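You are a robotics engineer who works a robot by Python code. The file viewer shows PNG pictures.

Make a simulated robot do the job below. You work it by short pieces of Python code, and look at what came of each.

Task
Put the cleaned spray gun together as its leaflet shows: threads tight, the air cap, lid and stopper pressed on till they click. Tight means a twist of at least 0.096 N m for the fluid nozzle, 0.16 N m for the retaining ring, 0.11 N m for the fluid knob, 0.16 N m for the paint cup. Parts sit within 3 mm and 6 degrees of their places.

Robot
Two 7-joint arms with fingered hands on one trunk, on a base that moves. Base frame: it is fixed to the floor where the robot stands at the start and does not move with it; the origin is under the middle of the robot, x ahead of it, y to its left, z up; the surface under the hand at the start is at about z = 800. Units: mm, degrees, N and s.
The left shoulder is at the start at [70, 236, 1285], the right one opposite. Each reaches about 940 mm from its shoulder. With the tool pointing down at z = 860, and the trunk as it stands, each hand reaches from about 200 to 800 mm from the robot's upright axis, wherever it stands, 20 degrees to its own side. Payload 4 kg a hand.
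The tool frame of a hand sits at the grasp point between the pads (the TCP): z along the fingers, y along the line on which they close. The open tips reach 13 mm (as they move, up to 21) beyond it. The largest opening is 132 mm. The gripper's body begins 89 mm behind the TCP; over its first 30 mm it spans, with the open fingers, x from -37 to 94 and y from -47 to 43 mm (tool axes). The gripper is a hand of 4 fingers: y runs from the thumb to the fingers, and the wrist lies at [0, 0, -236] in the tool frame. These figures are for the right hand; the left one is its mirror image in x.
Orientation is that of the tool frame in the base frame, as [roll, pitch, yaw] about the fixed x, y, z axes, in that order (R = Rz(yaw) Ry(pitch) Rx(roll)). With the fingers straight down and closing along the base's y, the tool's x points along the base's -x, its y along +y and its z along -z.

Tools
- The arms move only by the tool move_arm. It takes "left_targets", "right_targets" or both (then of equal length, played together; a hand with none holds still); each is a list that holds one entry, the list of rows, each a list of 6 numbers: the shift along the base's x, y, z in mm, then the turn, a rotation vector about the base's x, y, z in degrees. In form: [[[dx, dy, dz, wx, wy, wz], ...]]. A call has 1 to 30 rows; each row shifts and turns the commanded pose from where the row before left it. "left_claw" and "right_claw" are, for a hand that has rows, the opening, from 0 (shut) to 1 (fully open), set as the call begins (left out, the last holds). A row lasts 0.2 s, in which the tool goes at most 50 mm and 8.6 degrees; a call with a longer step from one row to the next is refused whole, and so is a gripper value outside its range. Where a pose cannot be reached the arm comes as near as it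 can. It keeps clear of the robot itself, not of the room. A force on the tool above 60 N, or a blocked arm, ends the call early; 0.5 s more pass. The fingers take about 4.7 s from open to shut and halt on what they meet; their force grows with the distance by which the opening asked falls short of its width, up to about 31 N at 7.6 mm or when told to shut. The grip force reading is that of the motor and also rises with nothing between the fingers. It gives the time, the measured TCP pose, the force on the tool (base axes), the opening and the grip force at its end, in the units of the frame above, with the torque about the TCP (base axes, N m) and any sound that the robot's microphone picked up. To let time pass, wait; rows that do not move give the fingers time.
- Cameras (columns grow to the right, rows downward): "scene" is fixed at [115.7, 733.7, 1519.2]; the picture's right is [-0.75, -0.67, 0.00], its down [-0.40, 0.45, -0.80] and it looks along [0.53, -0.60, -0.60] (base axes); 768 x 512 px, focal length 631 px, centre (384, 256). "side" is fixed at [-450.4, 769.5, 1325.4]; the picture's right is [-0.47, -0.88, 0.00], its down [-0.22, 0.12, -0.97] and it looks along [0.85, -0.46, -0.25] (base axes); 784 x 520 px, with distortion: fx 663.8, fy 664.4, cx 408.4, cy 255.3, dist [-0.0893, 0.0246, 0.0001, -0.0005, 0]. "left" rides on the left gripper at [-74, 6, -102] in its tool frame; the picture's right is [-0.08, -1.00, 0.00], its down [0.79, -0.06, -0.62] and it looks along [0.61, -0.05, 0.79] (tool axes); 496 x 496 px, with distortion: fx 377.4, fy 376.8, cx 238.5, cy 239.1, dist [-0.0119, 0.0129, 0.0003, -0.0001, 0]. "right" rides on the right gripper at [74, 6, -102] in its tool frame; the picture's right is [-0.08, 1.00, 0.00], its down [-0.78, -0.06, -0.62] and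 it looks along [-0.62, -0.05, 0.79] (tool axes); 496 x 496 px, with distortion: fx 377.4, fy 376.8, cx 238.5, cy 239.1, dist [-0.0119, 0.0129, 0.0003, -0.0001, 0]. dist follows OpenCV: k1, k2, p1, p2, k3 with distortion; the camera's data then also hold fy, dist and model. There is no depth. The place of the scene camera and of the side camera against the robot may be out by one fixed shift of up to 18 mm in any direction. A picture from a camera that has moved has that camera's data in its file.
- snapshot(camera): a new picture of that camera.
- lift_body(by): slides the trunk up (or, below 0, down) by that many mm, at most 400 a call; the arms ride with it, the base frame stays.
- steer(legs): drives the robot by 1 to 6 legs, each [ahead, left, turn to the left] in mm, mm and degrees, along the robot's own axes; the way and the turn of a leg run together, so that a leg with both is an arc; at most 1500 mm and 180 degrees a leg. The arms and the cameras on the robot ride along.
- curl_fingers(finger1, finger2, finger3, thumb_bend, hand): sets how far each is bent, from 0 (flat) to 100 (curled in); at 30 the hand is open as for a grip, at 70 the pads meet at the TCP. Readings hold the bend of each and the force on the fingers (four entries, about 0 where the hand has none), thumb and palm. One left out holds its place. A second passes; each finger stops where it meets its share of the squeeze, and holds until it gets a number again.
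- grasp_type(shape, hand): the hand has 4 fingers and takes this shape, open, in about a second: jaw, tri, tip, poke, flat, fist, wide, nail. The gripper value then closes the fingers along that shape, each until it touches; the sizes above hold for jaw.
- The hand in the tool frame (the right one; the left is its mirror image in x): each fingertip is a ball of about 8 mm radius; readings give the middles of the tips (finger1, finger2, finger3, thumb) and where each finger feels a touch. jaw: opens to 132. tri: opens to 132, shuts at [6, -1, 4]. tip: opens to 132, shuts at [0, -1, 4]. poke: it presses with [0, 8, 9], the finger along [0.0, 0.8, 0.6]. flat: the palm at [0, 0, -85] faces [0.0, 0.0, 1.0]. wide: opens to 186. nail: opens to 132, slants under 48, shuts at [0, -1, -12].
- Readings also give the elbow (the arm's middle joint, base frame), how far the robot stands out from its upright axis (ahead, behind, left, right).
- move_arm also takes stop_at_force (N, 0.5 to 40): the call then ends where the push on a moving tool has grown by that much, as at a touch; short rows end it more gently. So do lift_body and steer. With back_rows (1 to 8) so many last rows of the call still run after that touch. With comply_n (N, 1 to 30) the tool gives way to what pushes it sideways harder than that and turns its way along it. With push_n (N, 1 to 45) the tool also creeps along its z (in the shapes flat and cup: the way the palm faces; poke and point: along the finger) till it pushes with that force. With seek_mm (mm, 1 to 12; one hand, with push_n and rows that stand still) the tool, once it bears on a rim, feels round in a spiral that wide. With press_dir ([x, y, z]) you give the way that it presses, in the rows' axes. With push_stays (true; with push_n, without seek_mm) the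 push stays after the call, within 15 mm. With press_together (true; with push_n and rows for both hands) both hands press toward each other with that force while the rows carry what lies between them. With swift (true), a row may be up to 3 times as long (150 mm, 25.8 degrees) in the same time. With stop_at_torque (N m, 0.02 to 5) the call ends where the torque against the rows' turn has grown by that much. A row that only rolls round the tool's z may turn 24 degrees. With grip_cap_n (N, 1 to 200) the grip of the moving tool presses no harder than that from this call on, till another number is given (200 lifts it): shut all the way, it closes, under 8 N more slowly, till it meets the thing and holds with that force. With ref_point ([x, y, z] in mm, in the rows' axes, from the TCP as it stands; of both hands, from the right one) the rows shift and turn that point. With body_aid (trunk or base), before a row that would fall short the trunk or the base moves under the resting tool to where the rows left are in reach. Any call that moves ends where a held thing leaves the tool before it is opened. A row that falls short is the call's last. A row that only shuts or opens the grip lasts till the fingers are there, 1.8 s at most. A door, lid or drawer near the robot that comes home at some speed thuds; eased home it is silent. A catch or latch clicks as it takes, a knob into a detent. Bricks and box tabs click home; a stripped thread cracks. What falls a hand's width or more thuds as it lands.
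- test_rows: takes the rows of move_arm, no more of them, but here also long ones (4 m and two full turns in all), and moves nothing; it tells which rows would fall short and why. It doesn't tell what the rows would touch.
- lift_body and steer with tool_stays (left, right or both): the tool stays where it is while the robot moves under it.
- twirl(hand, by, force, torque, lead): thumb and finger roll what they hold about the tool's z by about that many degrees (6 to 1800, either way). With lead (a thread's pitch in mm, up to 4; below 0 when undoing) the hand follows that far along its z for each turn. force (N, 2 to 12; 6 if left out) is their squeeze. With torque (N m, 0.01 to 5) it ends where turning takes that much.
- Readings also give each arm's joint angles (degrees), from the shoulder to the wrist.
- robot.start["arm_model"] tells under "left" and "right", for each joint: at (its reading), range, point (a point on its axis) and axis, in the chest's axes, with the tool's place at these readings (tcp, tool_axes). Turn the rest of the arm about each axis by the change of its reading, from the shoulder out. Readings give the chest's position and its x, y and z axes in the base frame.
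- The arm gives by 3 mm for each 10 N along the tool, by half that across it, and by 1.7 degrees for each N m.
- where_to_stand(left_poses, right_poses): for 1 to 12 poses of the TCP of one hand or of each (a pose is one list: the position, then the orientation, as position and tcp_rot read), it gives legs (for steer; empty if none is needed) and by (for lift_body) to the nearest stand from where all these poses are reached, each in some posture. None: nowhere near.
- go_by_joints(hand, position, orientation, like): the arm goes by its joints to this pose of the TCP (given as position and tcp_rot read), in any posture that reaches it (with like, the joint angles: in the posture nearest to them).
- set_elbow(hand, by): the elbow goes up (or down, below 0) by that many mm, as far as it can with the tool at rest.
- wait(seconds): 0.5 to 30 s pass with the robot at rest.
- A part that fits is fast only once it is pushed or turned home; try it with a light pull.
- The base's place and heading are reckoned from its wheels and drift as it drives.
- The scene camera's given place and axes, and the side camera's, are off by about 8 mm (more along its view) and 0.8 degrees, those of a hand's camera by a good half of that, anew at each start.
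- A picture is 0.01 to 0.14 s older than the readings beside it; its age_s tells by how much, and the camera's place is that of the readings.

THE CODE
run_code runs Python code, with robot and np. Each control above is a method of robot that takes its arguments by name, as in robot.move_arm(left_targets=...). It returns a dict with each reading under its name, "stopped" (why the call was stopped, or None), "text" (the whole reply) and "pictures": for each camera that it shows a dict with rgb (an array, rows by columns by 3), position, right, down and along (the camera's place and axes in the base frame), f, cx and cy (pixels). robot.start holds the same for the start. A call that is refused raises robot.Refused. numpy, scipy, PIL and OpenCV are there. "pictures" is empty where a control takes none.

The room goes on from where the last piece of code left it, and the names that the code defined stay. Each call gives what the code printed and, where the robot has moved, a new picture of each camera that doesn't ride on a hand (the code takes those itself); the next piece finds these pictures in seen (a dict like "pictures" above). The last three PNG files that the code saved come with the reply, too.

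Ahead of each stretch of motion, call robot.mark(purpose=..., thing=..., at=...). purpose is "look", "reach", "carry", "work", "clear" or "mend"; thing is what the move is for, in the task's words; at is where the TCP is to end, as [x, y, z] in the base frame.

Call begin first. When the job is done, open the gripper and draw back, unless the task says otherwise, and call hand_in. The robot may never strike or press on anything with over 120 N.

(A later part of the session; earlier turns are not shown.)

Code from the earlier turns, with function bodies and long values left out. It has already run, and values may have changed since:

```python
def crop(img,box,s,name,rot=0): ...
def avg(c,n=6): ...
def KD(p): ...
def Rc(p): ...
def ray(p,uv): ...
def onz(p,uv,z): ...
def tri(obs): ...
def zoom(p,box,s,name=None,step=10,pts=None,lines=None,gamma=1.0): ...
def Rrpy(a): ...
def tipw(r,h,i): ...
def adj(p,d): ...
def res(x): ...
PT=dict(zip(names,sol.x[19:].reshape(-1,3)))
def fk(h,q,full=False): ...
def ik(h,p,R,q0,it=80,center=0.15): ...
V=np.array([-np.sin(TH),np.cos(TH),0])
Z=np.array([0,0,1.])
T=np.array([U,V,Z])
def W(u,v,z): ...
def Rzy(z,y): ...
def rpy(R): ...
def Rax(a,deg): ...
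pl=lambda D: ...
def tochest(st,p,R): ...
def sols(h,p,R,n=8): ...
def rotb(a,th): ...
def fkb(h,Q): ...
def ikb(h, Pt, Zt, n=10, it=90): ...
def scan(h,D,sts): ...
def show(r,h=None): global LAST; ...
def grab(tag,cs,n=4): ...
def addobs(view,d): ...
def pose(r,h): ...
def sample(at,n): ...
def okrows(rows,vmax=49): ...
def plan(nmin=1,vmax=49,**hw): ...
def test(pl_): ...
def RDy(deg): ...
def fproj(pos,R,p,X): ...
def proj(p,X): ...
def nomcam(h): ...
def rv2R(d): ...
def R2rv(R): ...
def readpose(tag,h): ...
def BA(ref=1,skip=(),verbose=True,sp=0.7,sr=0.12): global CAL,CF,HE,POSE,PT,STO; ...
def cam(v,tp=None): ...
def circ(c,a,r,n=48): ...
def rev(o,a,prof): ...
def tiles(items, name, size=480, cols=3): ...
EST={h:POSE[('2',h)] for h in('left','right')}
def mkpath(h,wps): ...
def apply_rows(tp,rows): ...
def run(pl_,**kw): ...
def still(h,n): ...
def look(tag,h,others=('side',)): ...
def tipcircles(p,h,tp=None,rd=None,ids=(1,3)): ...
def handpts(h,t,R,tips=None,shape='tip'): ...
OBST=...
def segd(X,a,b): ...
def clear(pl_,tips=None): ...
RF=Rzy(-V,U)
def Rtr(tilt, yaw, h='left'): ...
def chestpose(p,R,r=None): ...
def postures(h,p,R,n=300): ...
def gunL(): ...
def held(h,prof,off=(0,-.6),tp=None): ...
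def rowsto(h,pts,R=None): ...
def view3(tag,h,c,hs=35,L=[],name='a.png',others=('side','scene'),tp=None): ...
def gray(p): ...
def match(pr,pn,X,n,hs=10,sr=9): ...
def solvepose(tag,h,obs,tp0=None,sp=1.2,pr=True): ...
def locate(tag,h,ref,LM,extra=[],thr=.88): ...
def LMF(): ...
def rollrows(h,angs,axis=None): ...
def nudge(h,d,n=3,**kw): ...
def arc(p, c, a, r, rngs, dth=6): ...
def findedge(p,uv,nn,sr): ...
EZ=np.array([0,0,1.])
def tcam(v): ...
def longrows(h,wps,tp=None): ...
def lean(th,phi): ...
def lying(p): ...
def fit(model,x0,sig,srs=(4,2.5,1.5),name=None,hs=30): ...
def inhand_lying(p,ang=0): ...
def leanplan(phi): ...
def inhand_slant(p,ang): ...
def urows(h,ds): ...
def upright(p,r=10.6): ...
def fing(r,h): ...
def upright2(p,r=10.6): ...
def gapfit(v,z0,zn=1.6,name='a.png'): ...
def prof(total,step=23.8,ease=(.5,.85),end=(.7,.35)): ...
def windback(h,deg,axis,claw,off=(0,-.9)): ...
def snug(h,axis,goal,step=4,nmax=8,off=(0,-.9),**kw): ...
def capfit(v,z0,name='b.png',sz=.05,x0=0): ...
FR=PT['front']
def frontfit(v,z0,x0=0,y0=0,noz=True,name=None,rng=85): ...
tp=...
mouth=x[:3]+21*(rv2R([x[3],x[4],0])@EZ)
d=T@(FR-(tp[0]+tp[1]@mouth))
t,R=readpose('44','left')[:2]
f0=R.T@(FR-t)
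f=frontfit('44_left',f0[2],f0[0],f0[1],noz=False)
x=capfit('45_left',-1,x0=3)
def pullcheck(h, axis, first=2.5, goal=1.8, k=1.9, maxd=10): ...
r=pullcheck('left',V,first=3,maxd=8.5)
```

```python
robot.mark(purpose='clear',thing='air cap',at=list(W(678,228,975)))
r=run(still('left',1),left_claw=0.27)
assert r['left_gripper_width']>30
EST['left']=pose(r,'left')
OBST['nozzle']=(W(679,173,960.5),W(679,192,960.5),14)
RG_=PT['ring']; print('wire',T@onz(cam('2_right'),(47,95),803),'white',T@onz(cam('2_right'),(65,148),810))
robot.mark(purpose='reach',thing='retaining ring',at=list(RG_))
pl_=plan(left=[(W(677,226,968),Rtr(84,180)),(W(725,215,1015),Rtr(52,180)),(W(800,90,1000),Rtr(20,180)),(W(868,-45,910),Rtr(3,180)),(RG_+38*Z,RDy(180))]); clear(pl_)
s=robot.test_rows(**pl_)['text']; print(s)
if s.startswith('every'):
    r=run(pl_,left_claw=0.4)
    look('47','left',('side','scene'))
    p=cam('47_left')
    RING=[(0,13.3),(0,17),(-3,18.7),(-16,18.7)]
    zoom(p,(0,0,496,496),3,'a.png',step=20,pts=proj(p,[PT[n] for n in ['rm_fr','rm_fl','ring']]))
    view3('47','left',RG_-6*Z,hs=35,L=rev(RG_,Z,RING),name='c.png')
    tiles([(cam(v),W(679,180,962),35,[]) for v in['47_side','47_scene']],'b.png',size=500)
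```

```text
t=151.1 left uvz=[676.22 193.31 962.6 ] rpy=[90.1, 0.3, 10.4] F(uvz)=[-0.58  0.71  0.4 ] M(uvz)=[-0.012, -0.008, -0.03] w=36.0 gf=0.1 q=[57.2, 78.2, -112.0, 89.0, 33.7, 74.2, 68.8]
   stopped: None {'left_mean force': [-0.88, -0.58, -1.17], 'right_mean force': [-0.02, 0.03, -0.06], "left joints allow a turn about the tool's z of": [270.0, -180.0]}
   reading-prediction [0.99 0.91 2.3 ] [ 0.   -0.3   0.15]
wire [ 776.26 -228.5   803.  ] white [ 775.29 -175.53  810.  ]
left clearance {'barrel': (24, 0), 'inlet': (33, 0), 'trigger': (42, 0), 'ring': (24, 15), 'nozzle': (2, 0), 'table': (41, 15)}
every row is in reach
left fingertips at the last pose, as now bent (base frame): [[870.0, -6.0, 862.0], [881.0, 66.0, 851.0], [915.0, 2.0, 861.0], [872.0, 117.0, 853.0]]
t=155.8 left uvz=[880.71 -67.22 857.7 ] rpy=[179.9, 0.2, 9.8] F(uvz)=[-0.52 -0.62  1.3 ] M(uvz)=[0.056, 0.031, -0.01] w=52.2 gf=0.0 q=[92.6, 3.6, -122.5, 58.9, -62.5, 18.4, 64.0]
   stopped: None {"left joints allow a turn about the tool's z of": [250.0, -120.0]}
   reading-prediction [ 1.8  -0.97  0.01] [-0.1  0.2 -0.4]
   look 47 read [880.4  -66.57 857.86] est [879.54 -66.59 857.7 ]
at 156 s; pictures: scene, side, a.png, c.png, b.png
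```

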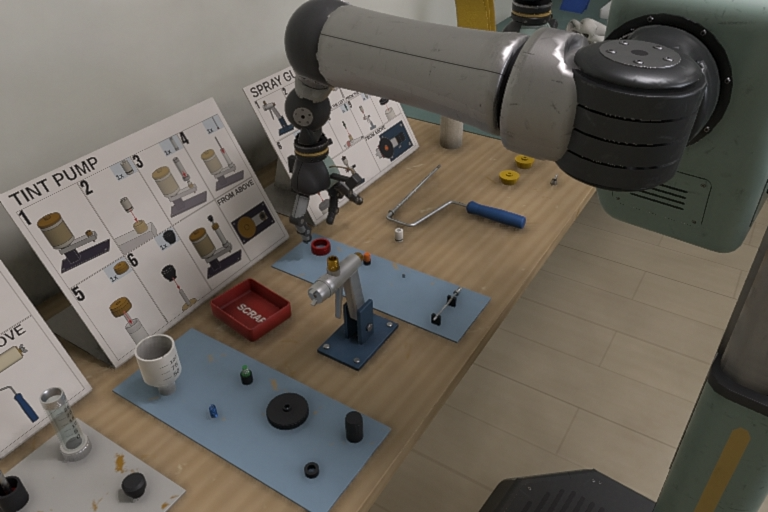

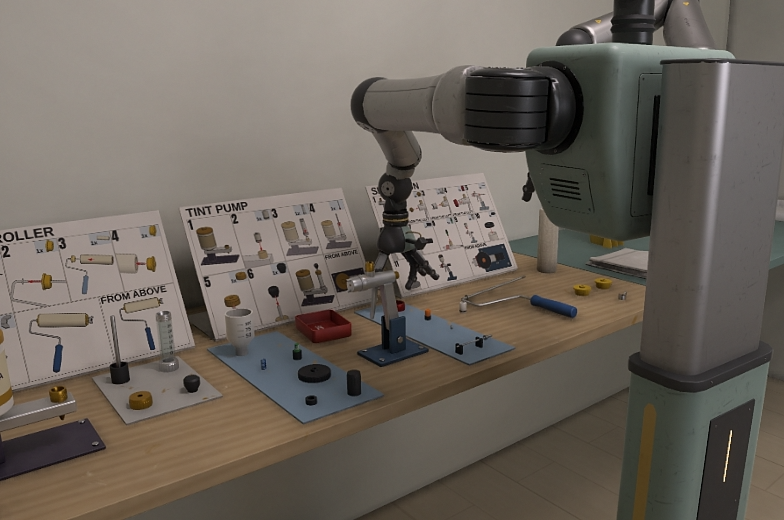

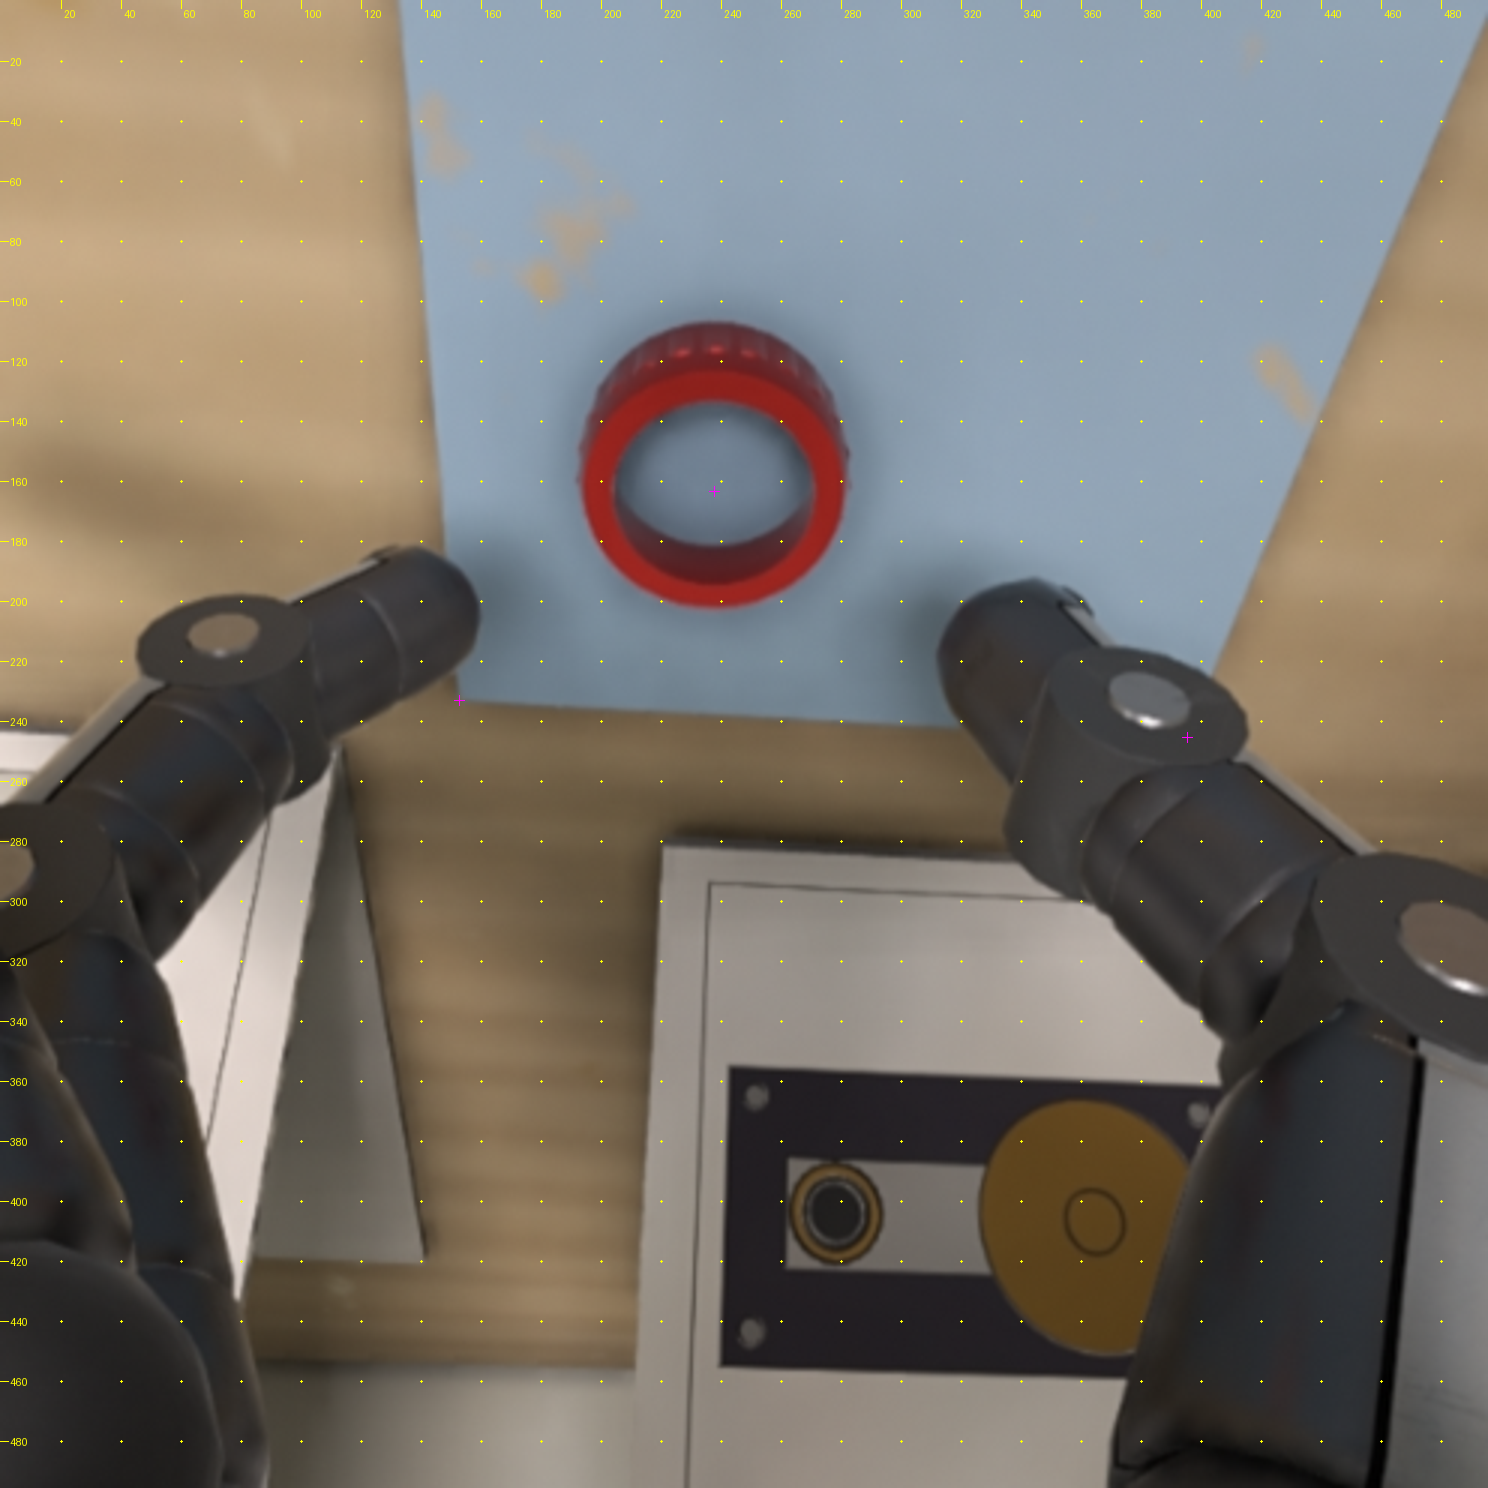

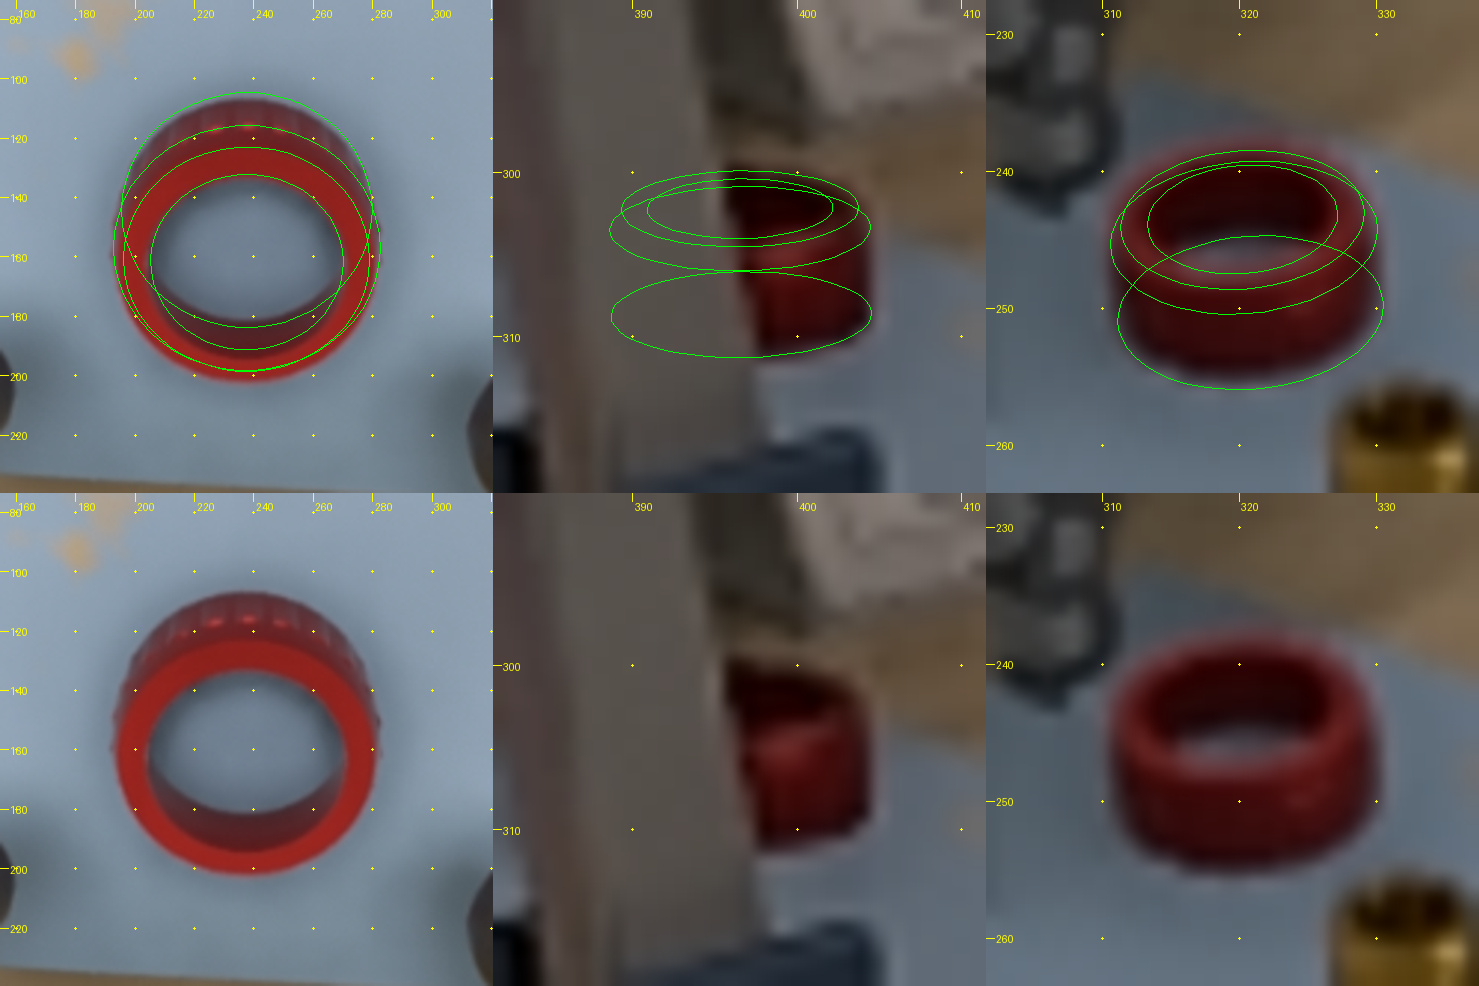

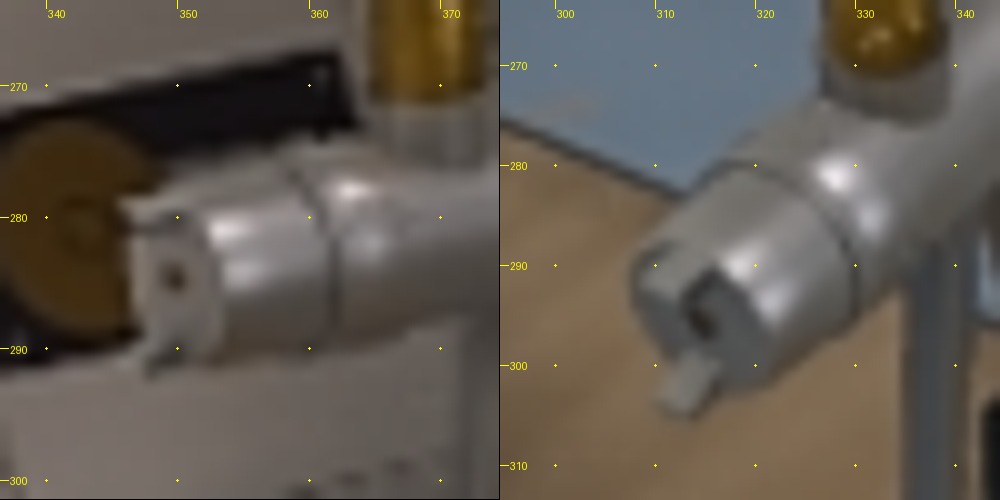

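```python
c0=T@RG_; p=cam('47_left'); p2=cam('39_left')
x=fit(lambda x:[(q,W(*x[:3]),Z,x[3],[(0,354)]) for q in(p,p2)]+[(p,W(*x[:3]),Z,x[4],[(-40,40),(100,260)]),(p,W(x[0],x[1],803.6),Z,x[5],[(-60,60)]),(p,W(x[0],x[1],803.6),Z,x[6],[(135,225)])],[879.4,c0[1],819.7,13.8,17.6,18.3,15.7],[2,2,1,1,1,1,1.5])
RGm=W(*x[:3]); RR=x[3:]; EST['left']=readpose('47','left')[:2]
r=run(plan(nmin=5,left=[(W(x[0],x[1],818.3)-RDy(180)@np.array([0,-.6,0]),RDy(180))]),left_claw=0.37)
look('48','left',('side','scene'))
def ringfit(v,z0,name='b.png',sz=.05,x0=0,y0=-.6,inner=True):
    p=tcam(v)
    def m(x):
        a=rv2R([x[3],x[4],0])@EZ; o=np.array(x[:3]); return [(p,o,a,RR[1],[(-40,40),(125,235)]),(p,o+16*a,a,RR[2],[(-55,55)])]+([(p,o,a,RR[0],[(0,354)])] if inner else [(p,o,a,RR[0],[(-70,70)])])
    return fit(m,[x0,y0,z0,0,0],[2,2,sz,3,3],srs=(5,3,1.5),name=name)
t,R=readpose('48','left')[:2]; o=R.T@(RGm-t); print(o)
x=ringfit('48_left',o[2],x0=o[0],y0=o[1])
x=ringfit('48_left',o[2],x0=o[0],y0=o[1],sz=2)
```

```text
fit [879.83 -66.24 819.84  13.85  17.85  18.75  16.52] sd [0.13 0.06 0.21 0.06 0.08 0.14 0.18] rms 0.16 [60, 49, 41, 21, 16]
t=157.1 left uvz=[879.06 -65.71 818.9 ] rpy=[179.9, 0.3, 10.4] F(uvz)=[-0.8   0.65  3.1 ] M(uvz)=[-0.018, 0.013, 0.0] w=49.1 gf=0.0 q=[87.9, 1.7, -123.9, 53.8, -60.2, 17.6, 62.7]
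   stopped: None {'left_touch': [None, [1.3, 31.7, 14.4], None, [2.7, -38.0, 13.9]], "left joints allow a turn about the tool's z of": [250.0, -130.0]}
   reading-prediction [-0.78  1.14  0.6 ] [-0.1  0.3  0.2]
   look 48 read [879.14 -65.12 818.1 ] est [879.76 -66.73 818.36]
[ 0.68  1.13 -1.74]
fit [ 0.19  0.46 -1.75 -0.16  0.8 ] sd [0.06 0.07 0.05 0.56 0.31] rms 0.23 [33, 19, 60]
fit [-0.11  0.48 -2.24 -0.2   0.47] sd [0.17 0.07 0.27 0.51 0.34] rms 0.17 [33, 19, 60]
at 157 s; pictures: scene, side, b.png
```

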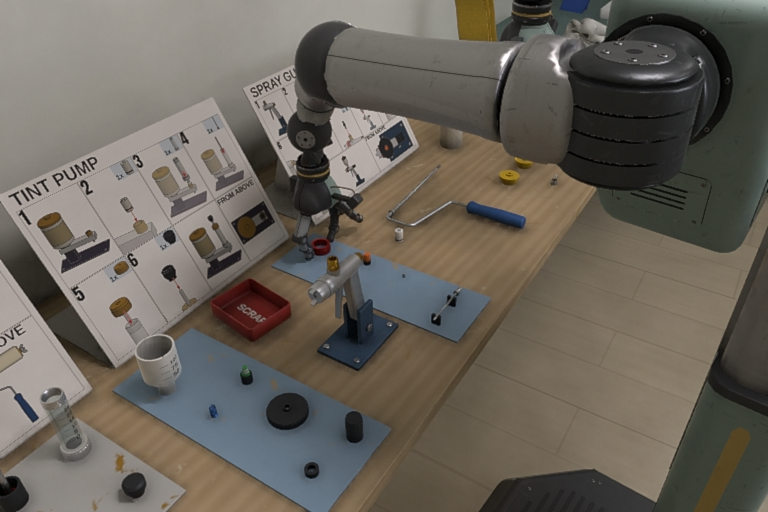

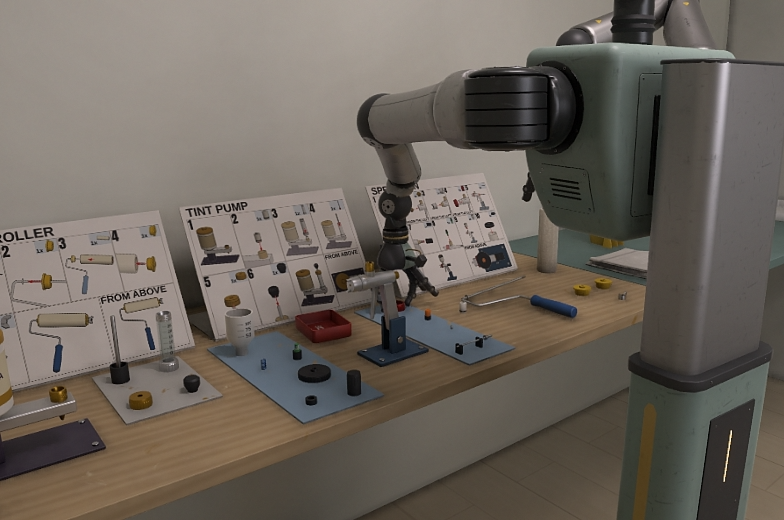

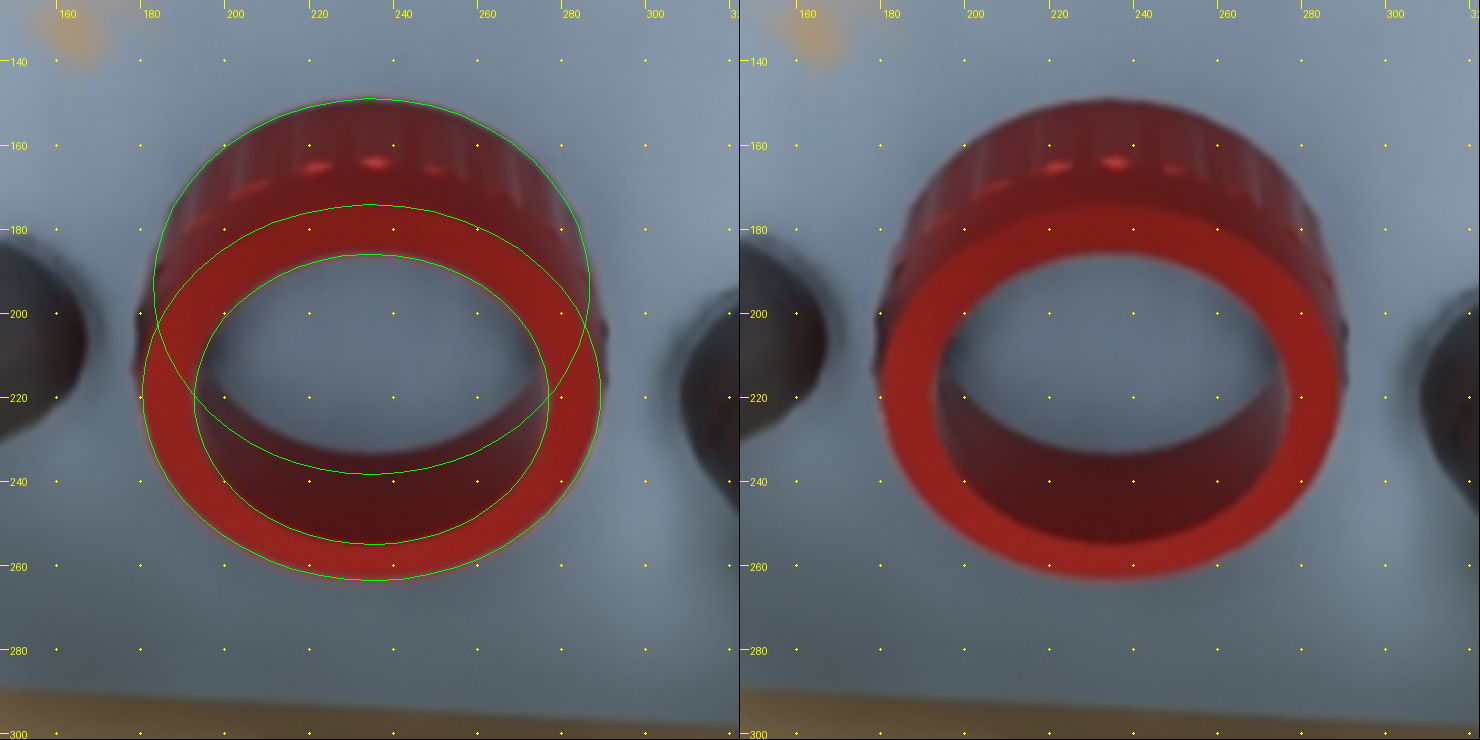

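```python
EST['left']=(t,R)
r=run({'left_targets':[[list(np.r_[.8*R[:,1]+2*Z,0,0,0])]+[[0]*6]*5]},left_claw=0,grip_cap_n=16); fing(r,'left')
robot.mark(purpose='carry',thing='retaining ring',at=list(W(679.6,181,960.5)))
assert r['left_gripper_width']>28 and r['left_finger_force']>6
r=run(urows('left',[(0,0,4),(-1,1,10),(-3,3,14)])); fing(r,'left')
look('49','left',('side',)); x=ringfit('49_left',-1.7,sz=1,name='a.png')
OBST.pop('ring',None)
pl_=plan(nmin=22,left=[(W(866,-42,915),Rtr(3,185)),(W(800,90,1005),Rtr(20,210)),(W(725,228,1012),Rtr(52,240)),(W(682,243,968),Rtr(84,265)),(W(679.6,222,961),RF)]); clear(pl_)
s=robot.test_rows(**pl_)['text']; print(s)
if s.startswith('every') and r['left_finger forces'][1]>6:
    r=run(pl_); fing(r,'left')
    look('50','left',('side',)); EST['left']=locate('50','left','6_left',LMF())
    x=ringfit('50_left',-1.7,sz=1)
    t,R=EST['left']; a=R@rv2R([x[3],x[4],0])@EZ; print('ring top',T@(t+R@x[:3]),'mouth',T@(t+R@x[:3]+16*a),'gun',T@FR)
    view3('50','left',W(679,200,962),hs=45,name='c.png',others=('side',))
```

```text
t=158.8 left uvz=[879.16 -65.72 818.9 ] rpy=[-180.0, 0.3, 10.4] F(uvz)=[ 0.22  0.67 -0.6 ] M(uvz)=[0.039, -0.007, 0.02] w=33.3 gf=16.1 q=[88.0, 1.8, -123.8, 54.2, -60.3, 17.4, 62.9]
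   stopped: None {'left_mean force': [-0.23, 0.58, 0.98], 'left_touch': [None, [0.3, 18.8, 4.2], None, [-0.3, -18.2, 3.8]], 'right_mean force': [0.33, 0.07, -0.14], "left joints allow a turn about the tool's z of": [250.0, -130.0]}
   reading-prediction [ 0.02  0.19 -1.2 ] [ 0.11 -0.03 -0.02]
   tips [[-22.0, 90.0, -1.6], [-0.1, 23.8, 3.9], [23.0, 94.5, -5.8], [0.0, -24.8, 2.9]] [13.0, 61.0, 9.0, 60.0] [0.0, 14.1, 0.1, 0.0, 14.6, 0.0]
t=159.8 left uvz=[874.12 -62.07 847.6 ] rpy=[179.9, 0.2, 10.4] F(uvz)=[-0.46  0.29 -0.2 ] M(uvz)=[0.029, 0.046, 0.03] w=33.4 gf=16.0 q=[92.4, 4.3, -123.8, 60.9, -60.8, 17.8, 65.9]
   stopped: None {'left_touch': [None, [0.5, 18.9, 3.4], None, [-0.3, -18.7, 2.8]], "left joints allow a turn about the tool's z of": [250.0, -120.0]}
   reading-prediction [-1.02 -0.18 -0.38] [-0.05 -0.11 -0.01]
   tips [[-22.3, 86.6, 0.5], [-0.1, 23.8, 3.9], [23.3, 83.9, 1.1], [0.0, -24.8, 2.9]] [17.0, 61.0, 20.0, 60.0] [0.1, 14.2, 0.1, 0.0, 14.2, 0.1]
   look 49 read [874.12 -61.84 847.04] est [875.04 -61.92 847.94]
fit [ 0.5  -0.11 -2.76  0.06  0.36] sd [0.16 0.07 0.26 0.53 0.33] rms 0.19 [33, 19, 60]
left clearance {'barrel': (39, 21), 'nozzle': (13, 21), 'table': (41, 0)}
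every row is in reach
left fingertips at the last pose, as now bent (base frame): [[713.0, 351.0, 983.0], [653.0, 337.0, 960.0], [711.0, 351.0, 937.0], [605.0, 329.0, 960.0]]
t=165.3 left uvz=[679.24 218.57 960.8 ] rpy=[-168.2, 89.8, 112.2] F(uvz)=[0.45 0.22 0.3 ] M(uvz)=[-0.012, -0.008, 0.0] w=33.4 gf=16.4 q=[39.8, 79.8, -89.1, 85.8, 21.0, 79.7, 151.4]
   stopped: None {'left_touch': [None, [-0.7, 20.4, 4.1], None, [-0.7, -18.2, 2.4]], "left joints allow a turn about the tool's z of": [360.0, -90.0]}
   reading-prediction [-0.36 -3.43 -0.2 ] [0.2  0.04 0.2 ]
   tips [[-23.1, 86.7, -0.8], [-0.1, 23.8, 3.9], [23.0, 80.3, 2.9], [0.0, -24.8, 2.9]] [16.0, 61.0, 23.0, 60.0] [0.0, 14.2, 0.0, 0.1, 14.3, 0.0]
   look 50 read [679.34 219.7  961.11] est [679.47 220.8  960.93]
   located 50 [679.22 220.51 961.23] sd [0.14 0.38 0.21] drot [ 0.03  0.01 -0.14] {'s_nl': [-0.0, 0.0], 's_fl': [-0.0, -0.0], 'rm_nr': [0.2, 0.1], 'rm_fr': [0.1, -0.1], 'stopper': [-0.0, 0.1], 'inlet': [0.1, -0.4], 'inletb': [-0.2, 0.4]}
fit [ 0.47 -0.07 -2.92  0.19  0.39] sd [0.17 0.07 0.27 0.56 0.36] rms 0.23 [33, 18, 59]
ring top [679.16 223.44 960.76] mouth [679.11 207.44 960.6 ] gun [678.86 172.69 960.47]
at 165 s; pictures: scene, side, a.png, b.png, c.png
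```

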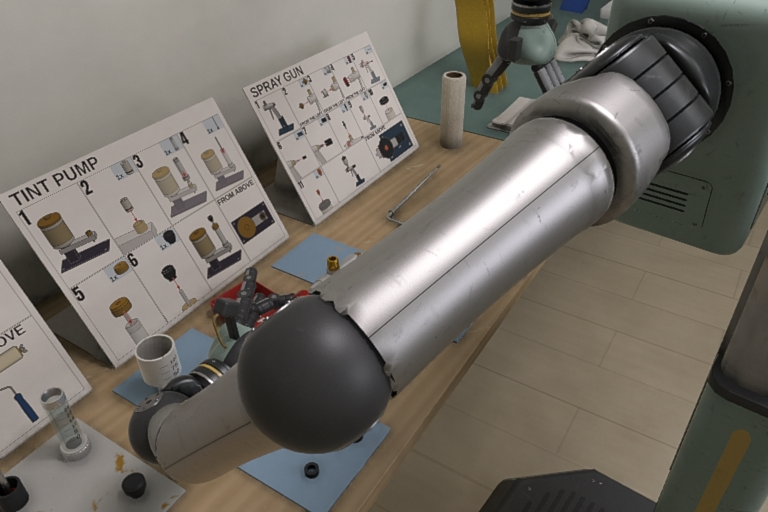

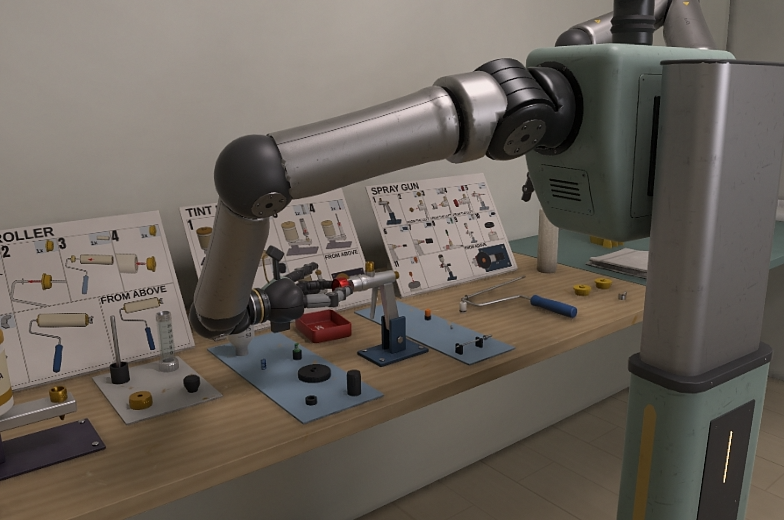

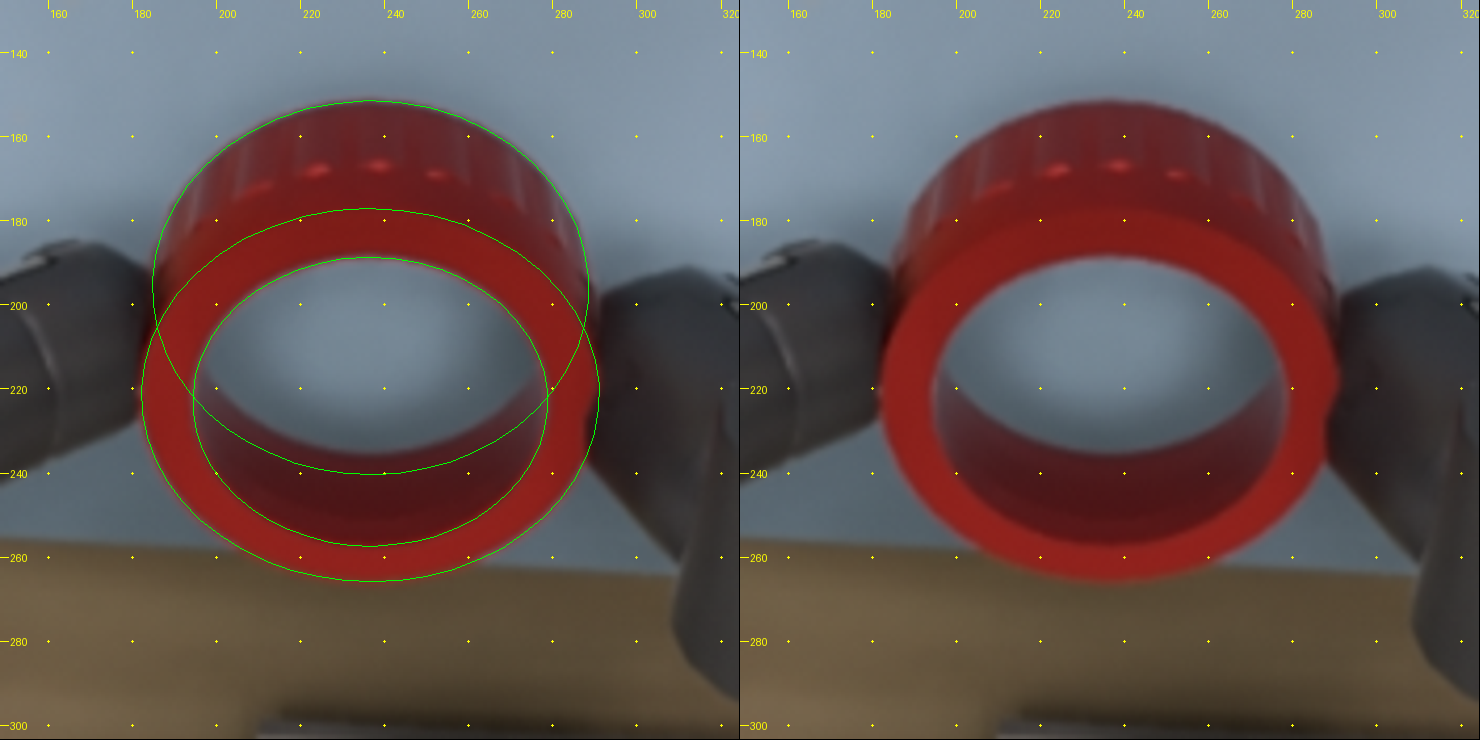

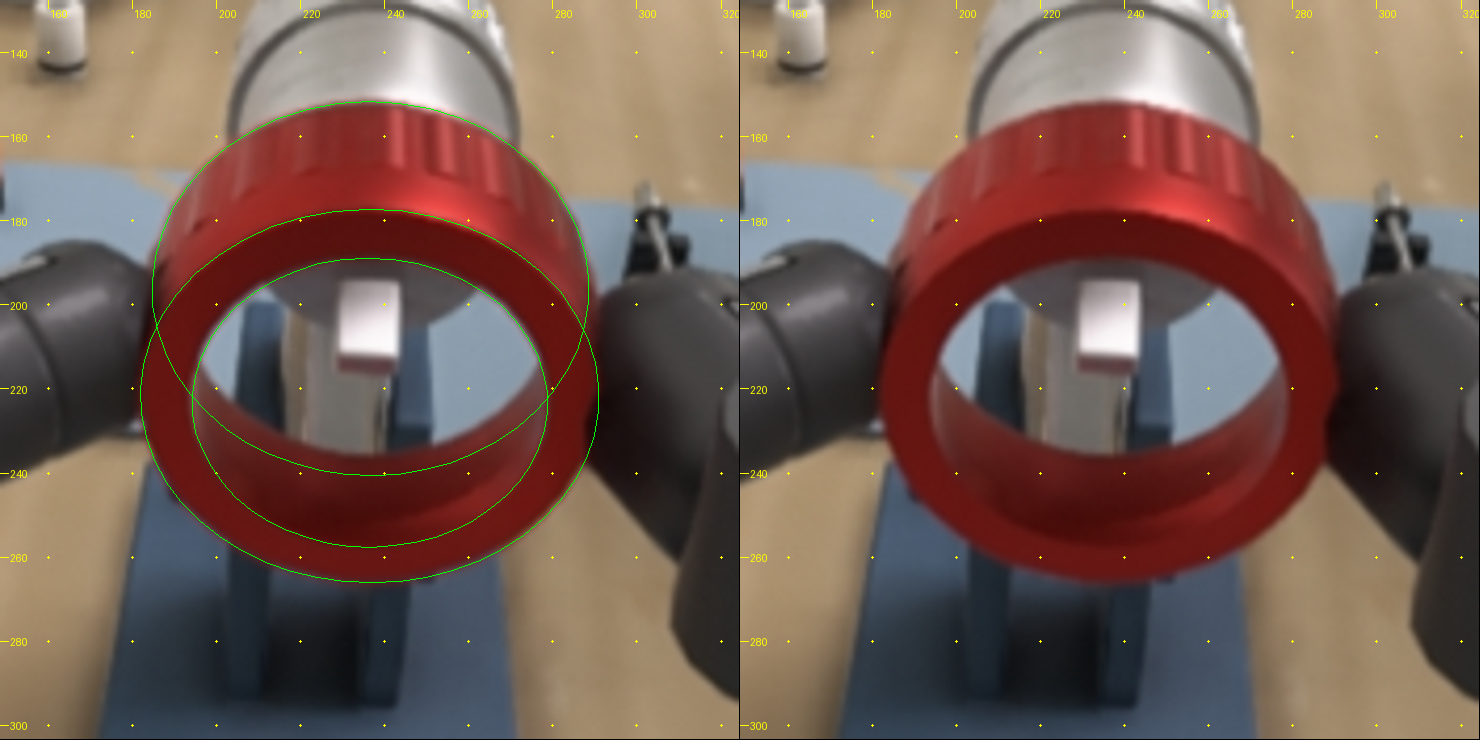

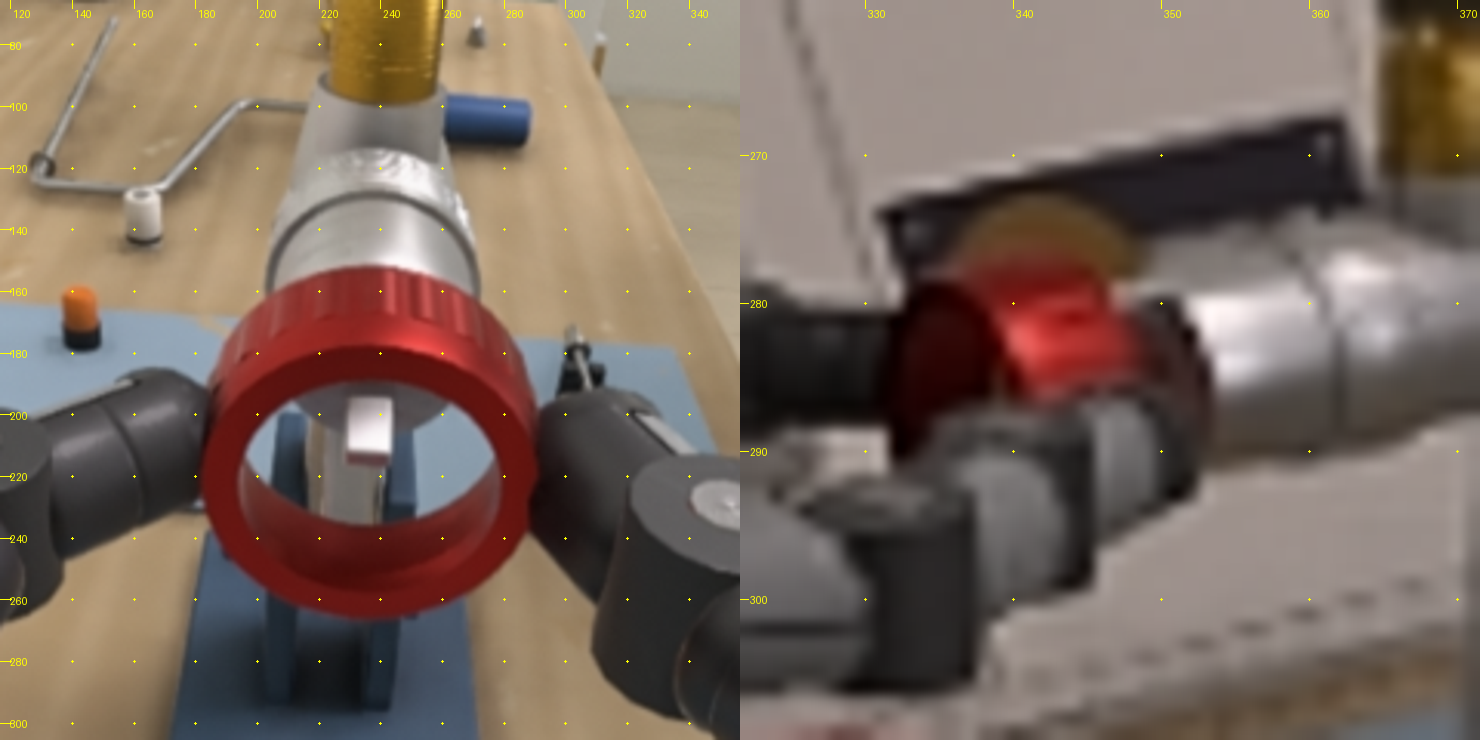

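```python
r=run(urows('left',[(-.2,-3,-.1)]+[(0,-4,0)]*7+[(0,-3,0),(0,-2,0),(0,-2,0),(0,-1.5,0),(0,-1.5,0),(0,-1.5,0),(0,-1.5,0)]),stop_at_force=4); fing(r,'left')
look('51','left',('side',)); EST['left']=locate('51','left','6_left',LMF())
x=ringfit('51_left',-2.6,sz=.3,inner=False,x0=.5,y0=0)
t,R=EST['left']; a=R@rv2R([x[3],x[4],0])@EZ; print('ring top',T@(t+R@x[:3]),'mouth',T@(t+R@x[:3]+16*a),'gun',T@FR)
view3('51','left',W(679,185,962),hs=45,name='c.png',others=('side',))
```

```text
t=167.9 left uvz=[678.34 187.03 961.  ] rpy=[-151.5, 89.8, 128.7] F(uvz)=[-0.37 -0.34  1.6 ] M(uvz)=[0.012, 0.008, -0.01] w=33.4 gf=15.9 q=[42.8, 79.4, -91.1, 90.5, 15.2, 74.7, 146.4]
   stopped: stopped in row 11 (left hand): the force on the tool changed by as much as was asked; the commanded pose now lies on the row's line, as far along as the tool got {'left_touch': [None, [0.1, 19.7, 4.9], None, [0.2, -18.0, 2.3]], "left joints allow a turn about the tool's z of": [360.0, -90.0], 'stopped in row 11 (left hand)': "the force on the tool changed by as much as was asked; the commanded pose now lies on the row's line, as far along as the tool got"}
   reading-prediction [-0.68 10.52 -0.13] [-0.02  0.02 -0.03]
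   tips [[-23.1, 86.7, -0.8], [-0.1, 23.8, 3.9], [23.0, 80.3, 2.9], [0.0, -24.8, 2.9]] [16.0, 61.0, 23.0, 60.0] [0.0, 14.7, 0.0, 0.0, 15.1, 0.0]
   look 51 read [679.04 186.37 960.49] est [678.34 187.03 961.  ]
   located 51 [678.89 187.1  960.67] sd [0.14 0.36 0.21] drot [0.06 0.02 0.05] {'s_nl': [-0.1, 0.1], 's_fl': [-0.0, 0.1], 's_fr': [0.1, 0.0], 'rm_nr': [-0.2, -0.1], 'stopper': [0.1, 0.1], 'inletb': [0.0, -0.1]}
fit [ 0.44 -0.07 -2.65  0.04  0.43] sd [0.14 0.09 0.23 0.58 0.36] rms 0.22 [29, 19, 23]
ring top [678.82 189.75 960.25] mouth [678.83 173.75 960.07] gun [678.86 172.69 960.47]
at 168 s; pictures: scene, side, b.png, c.png
```

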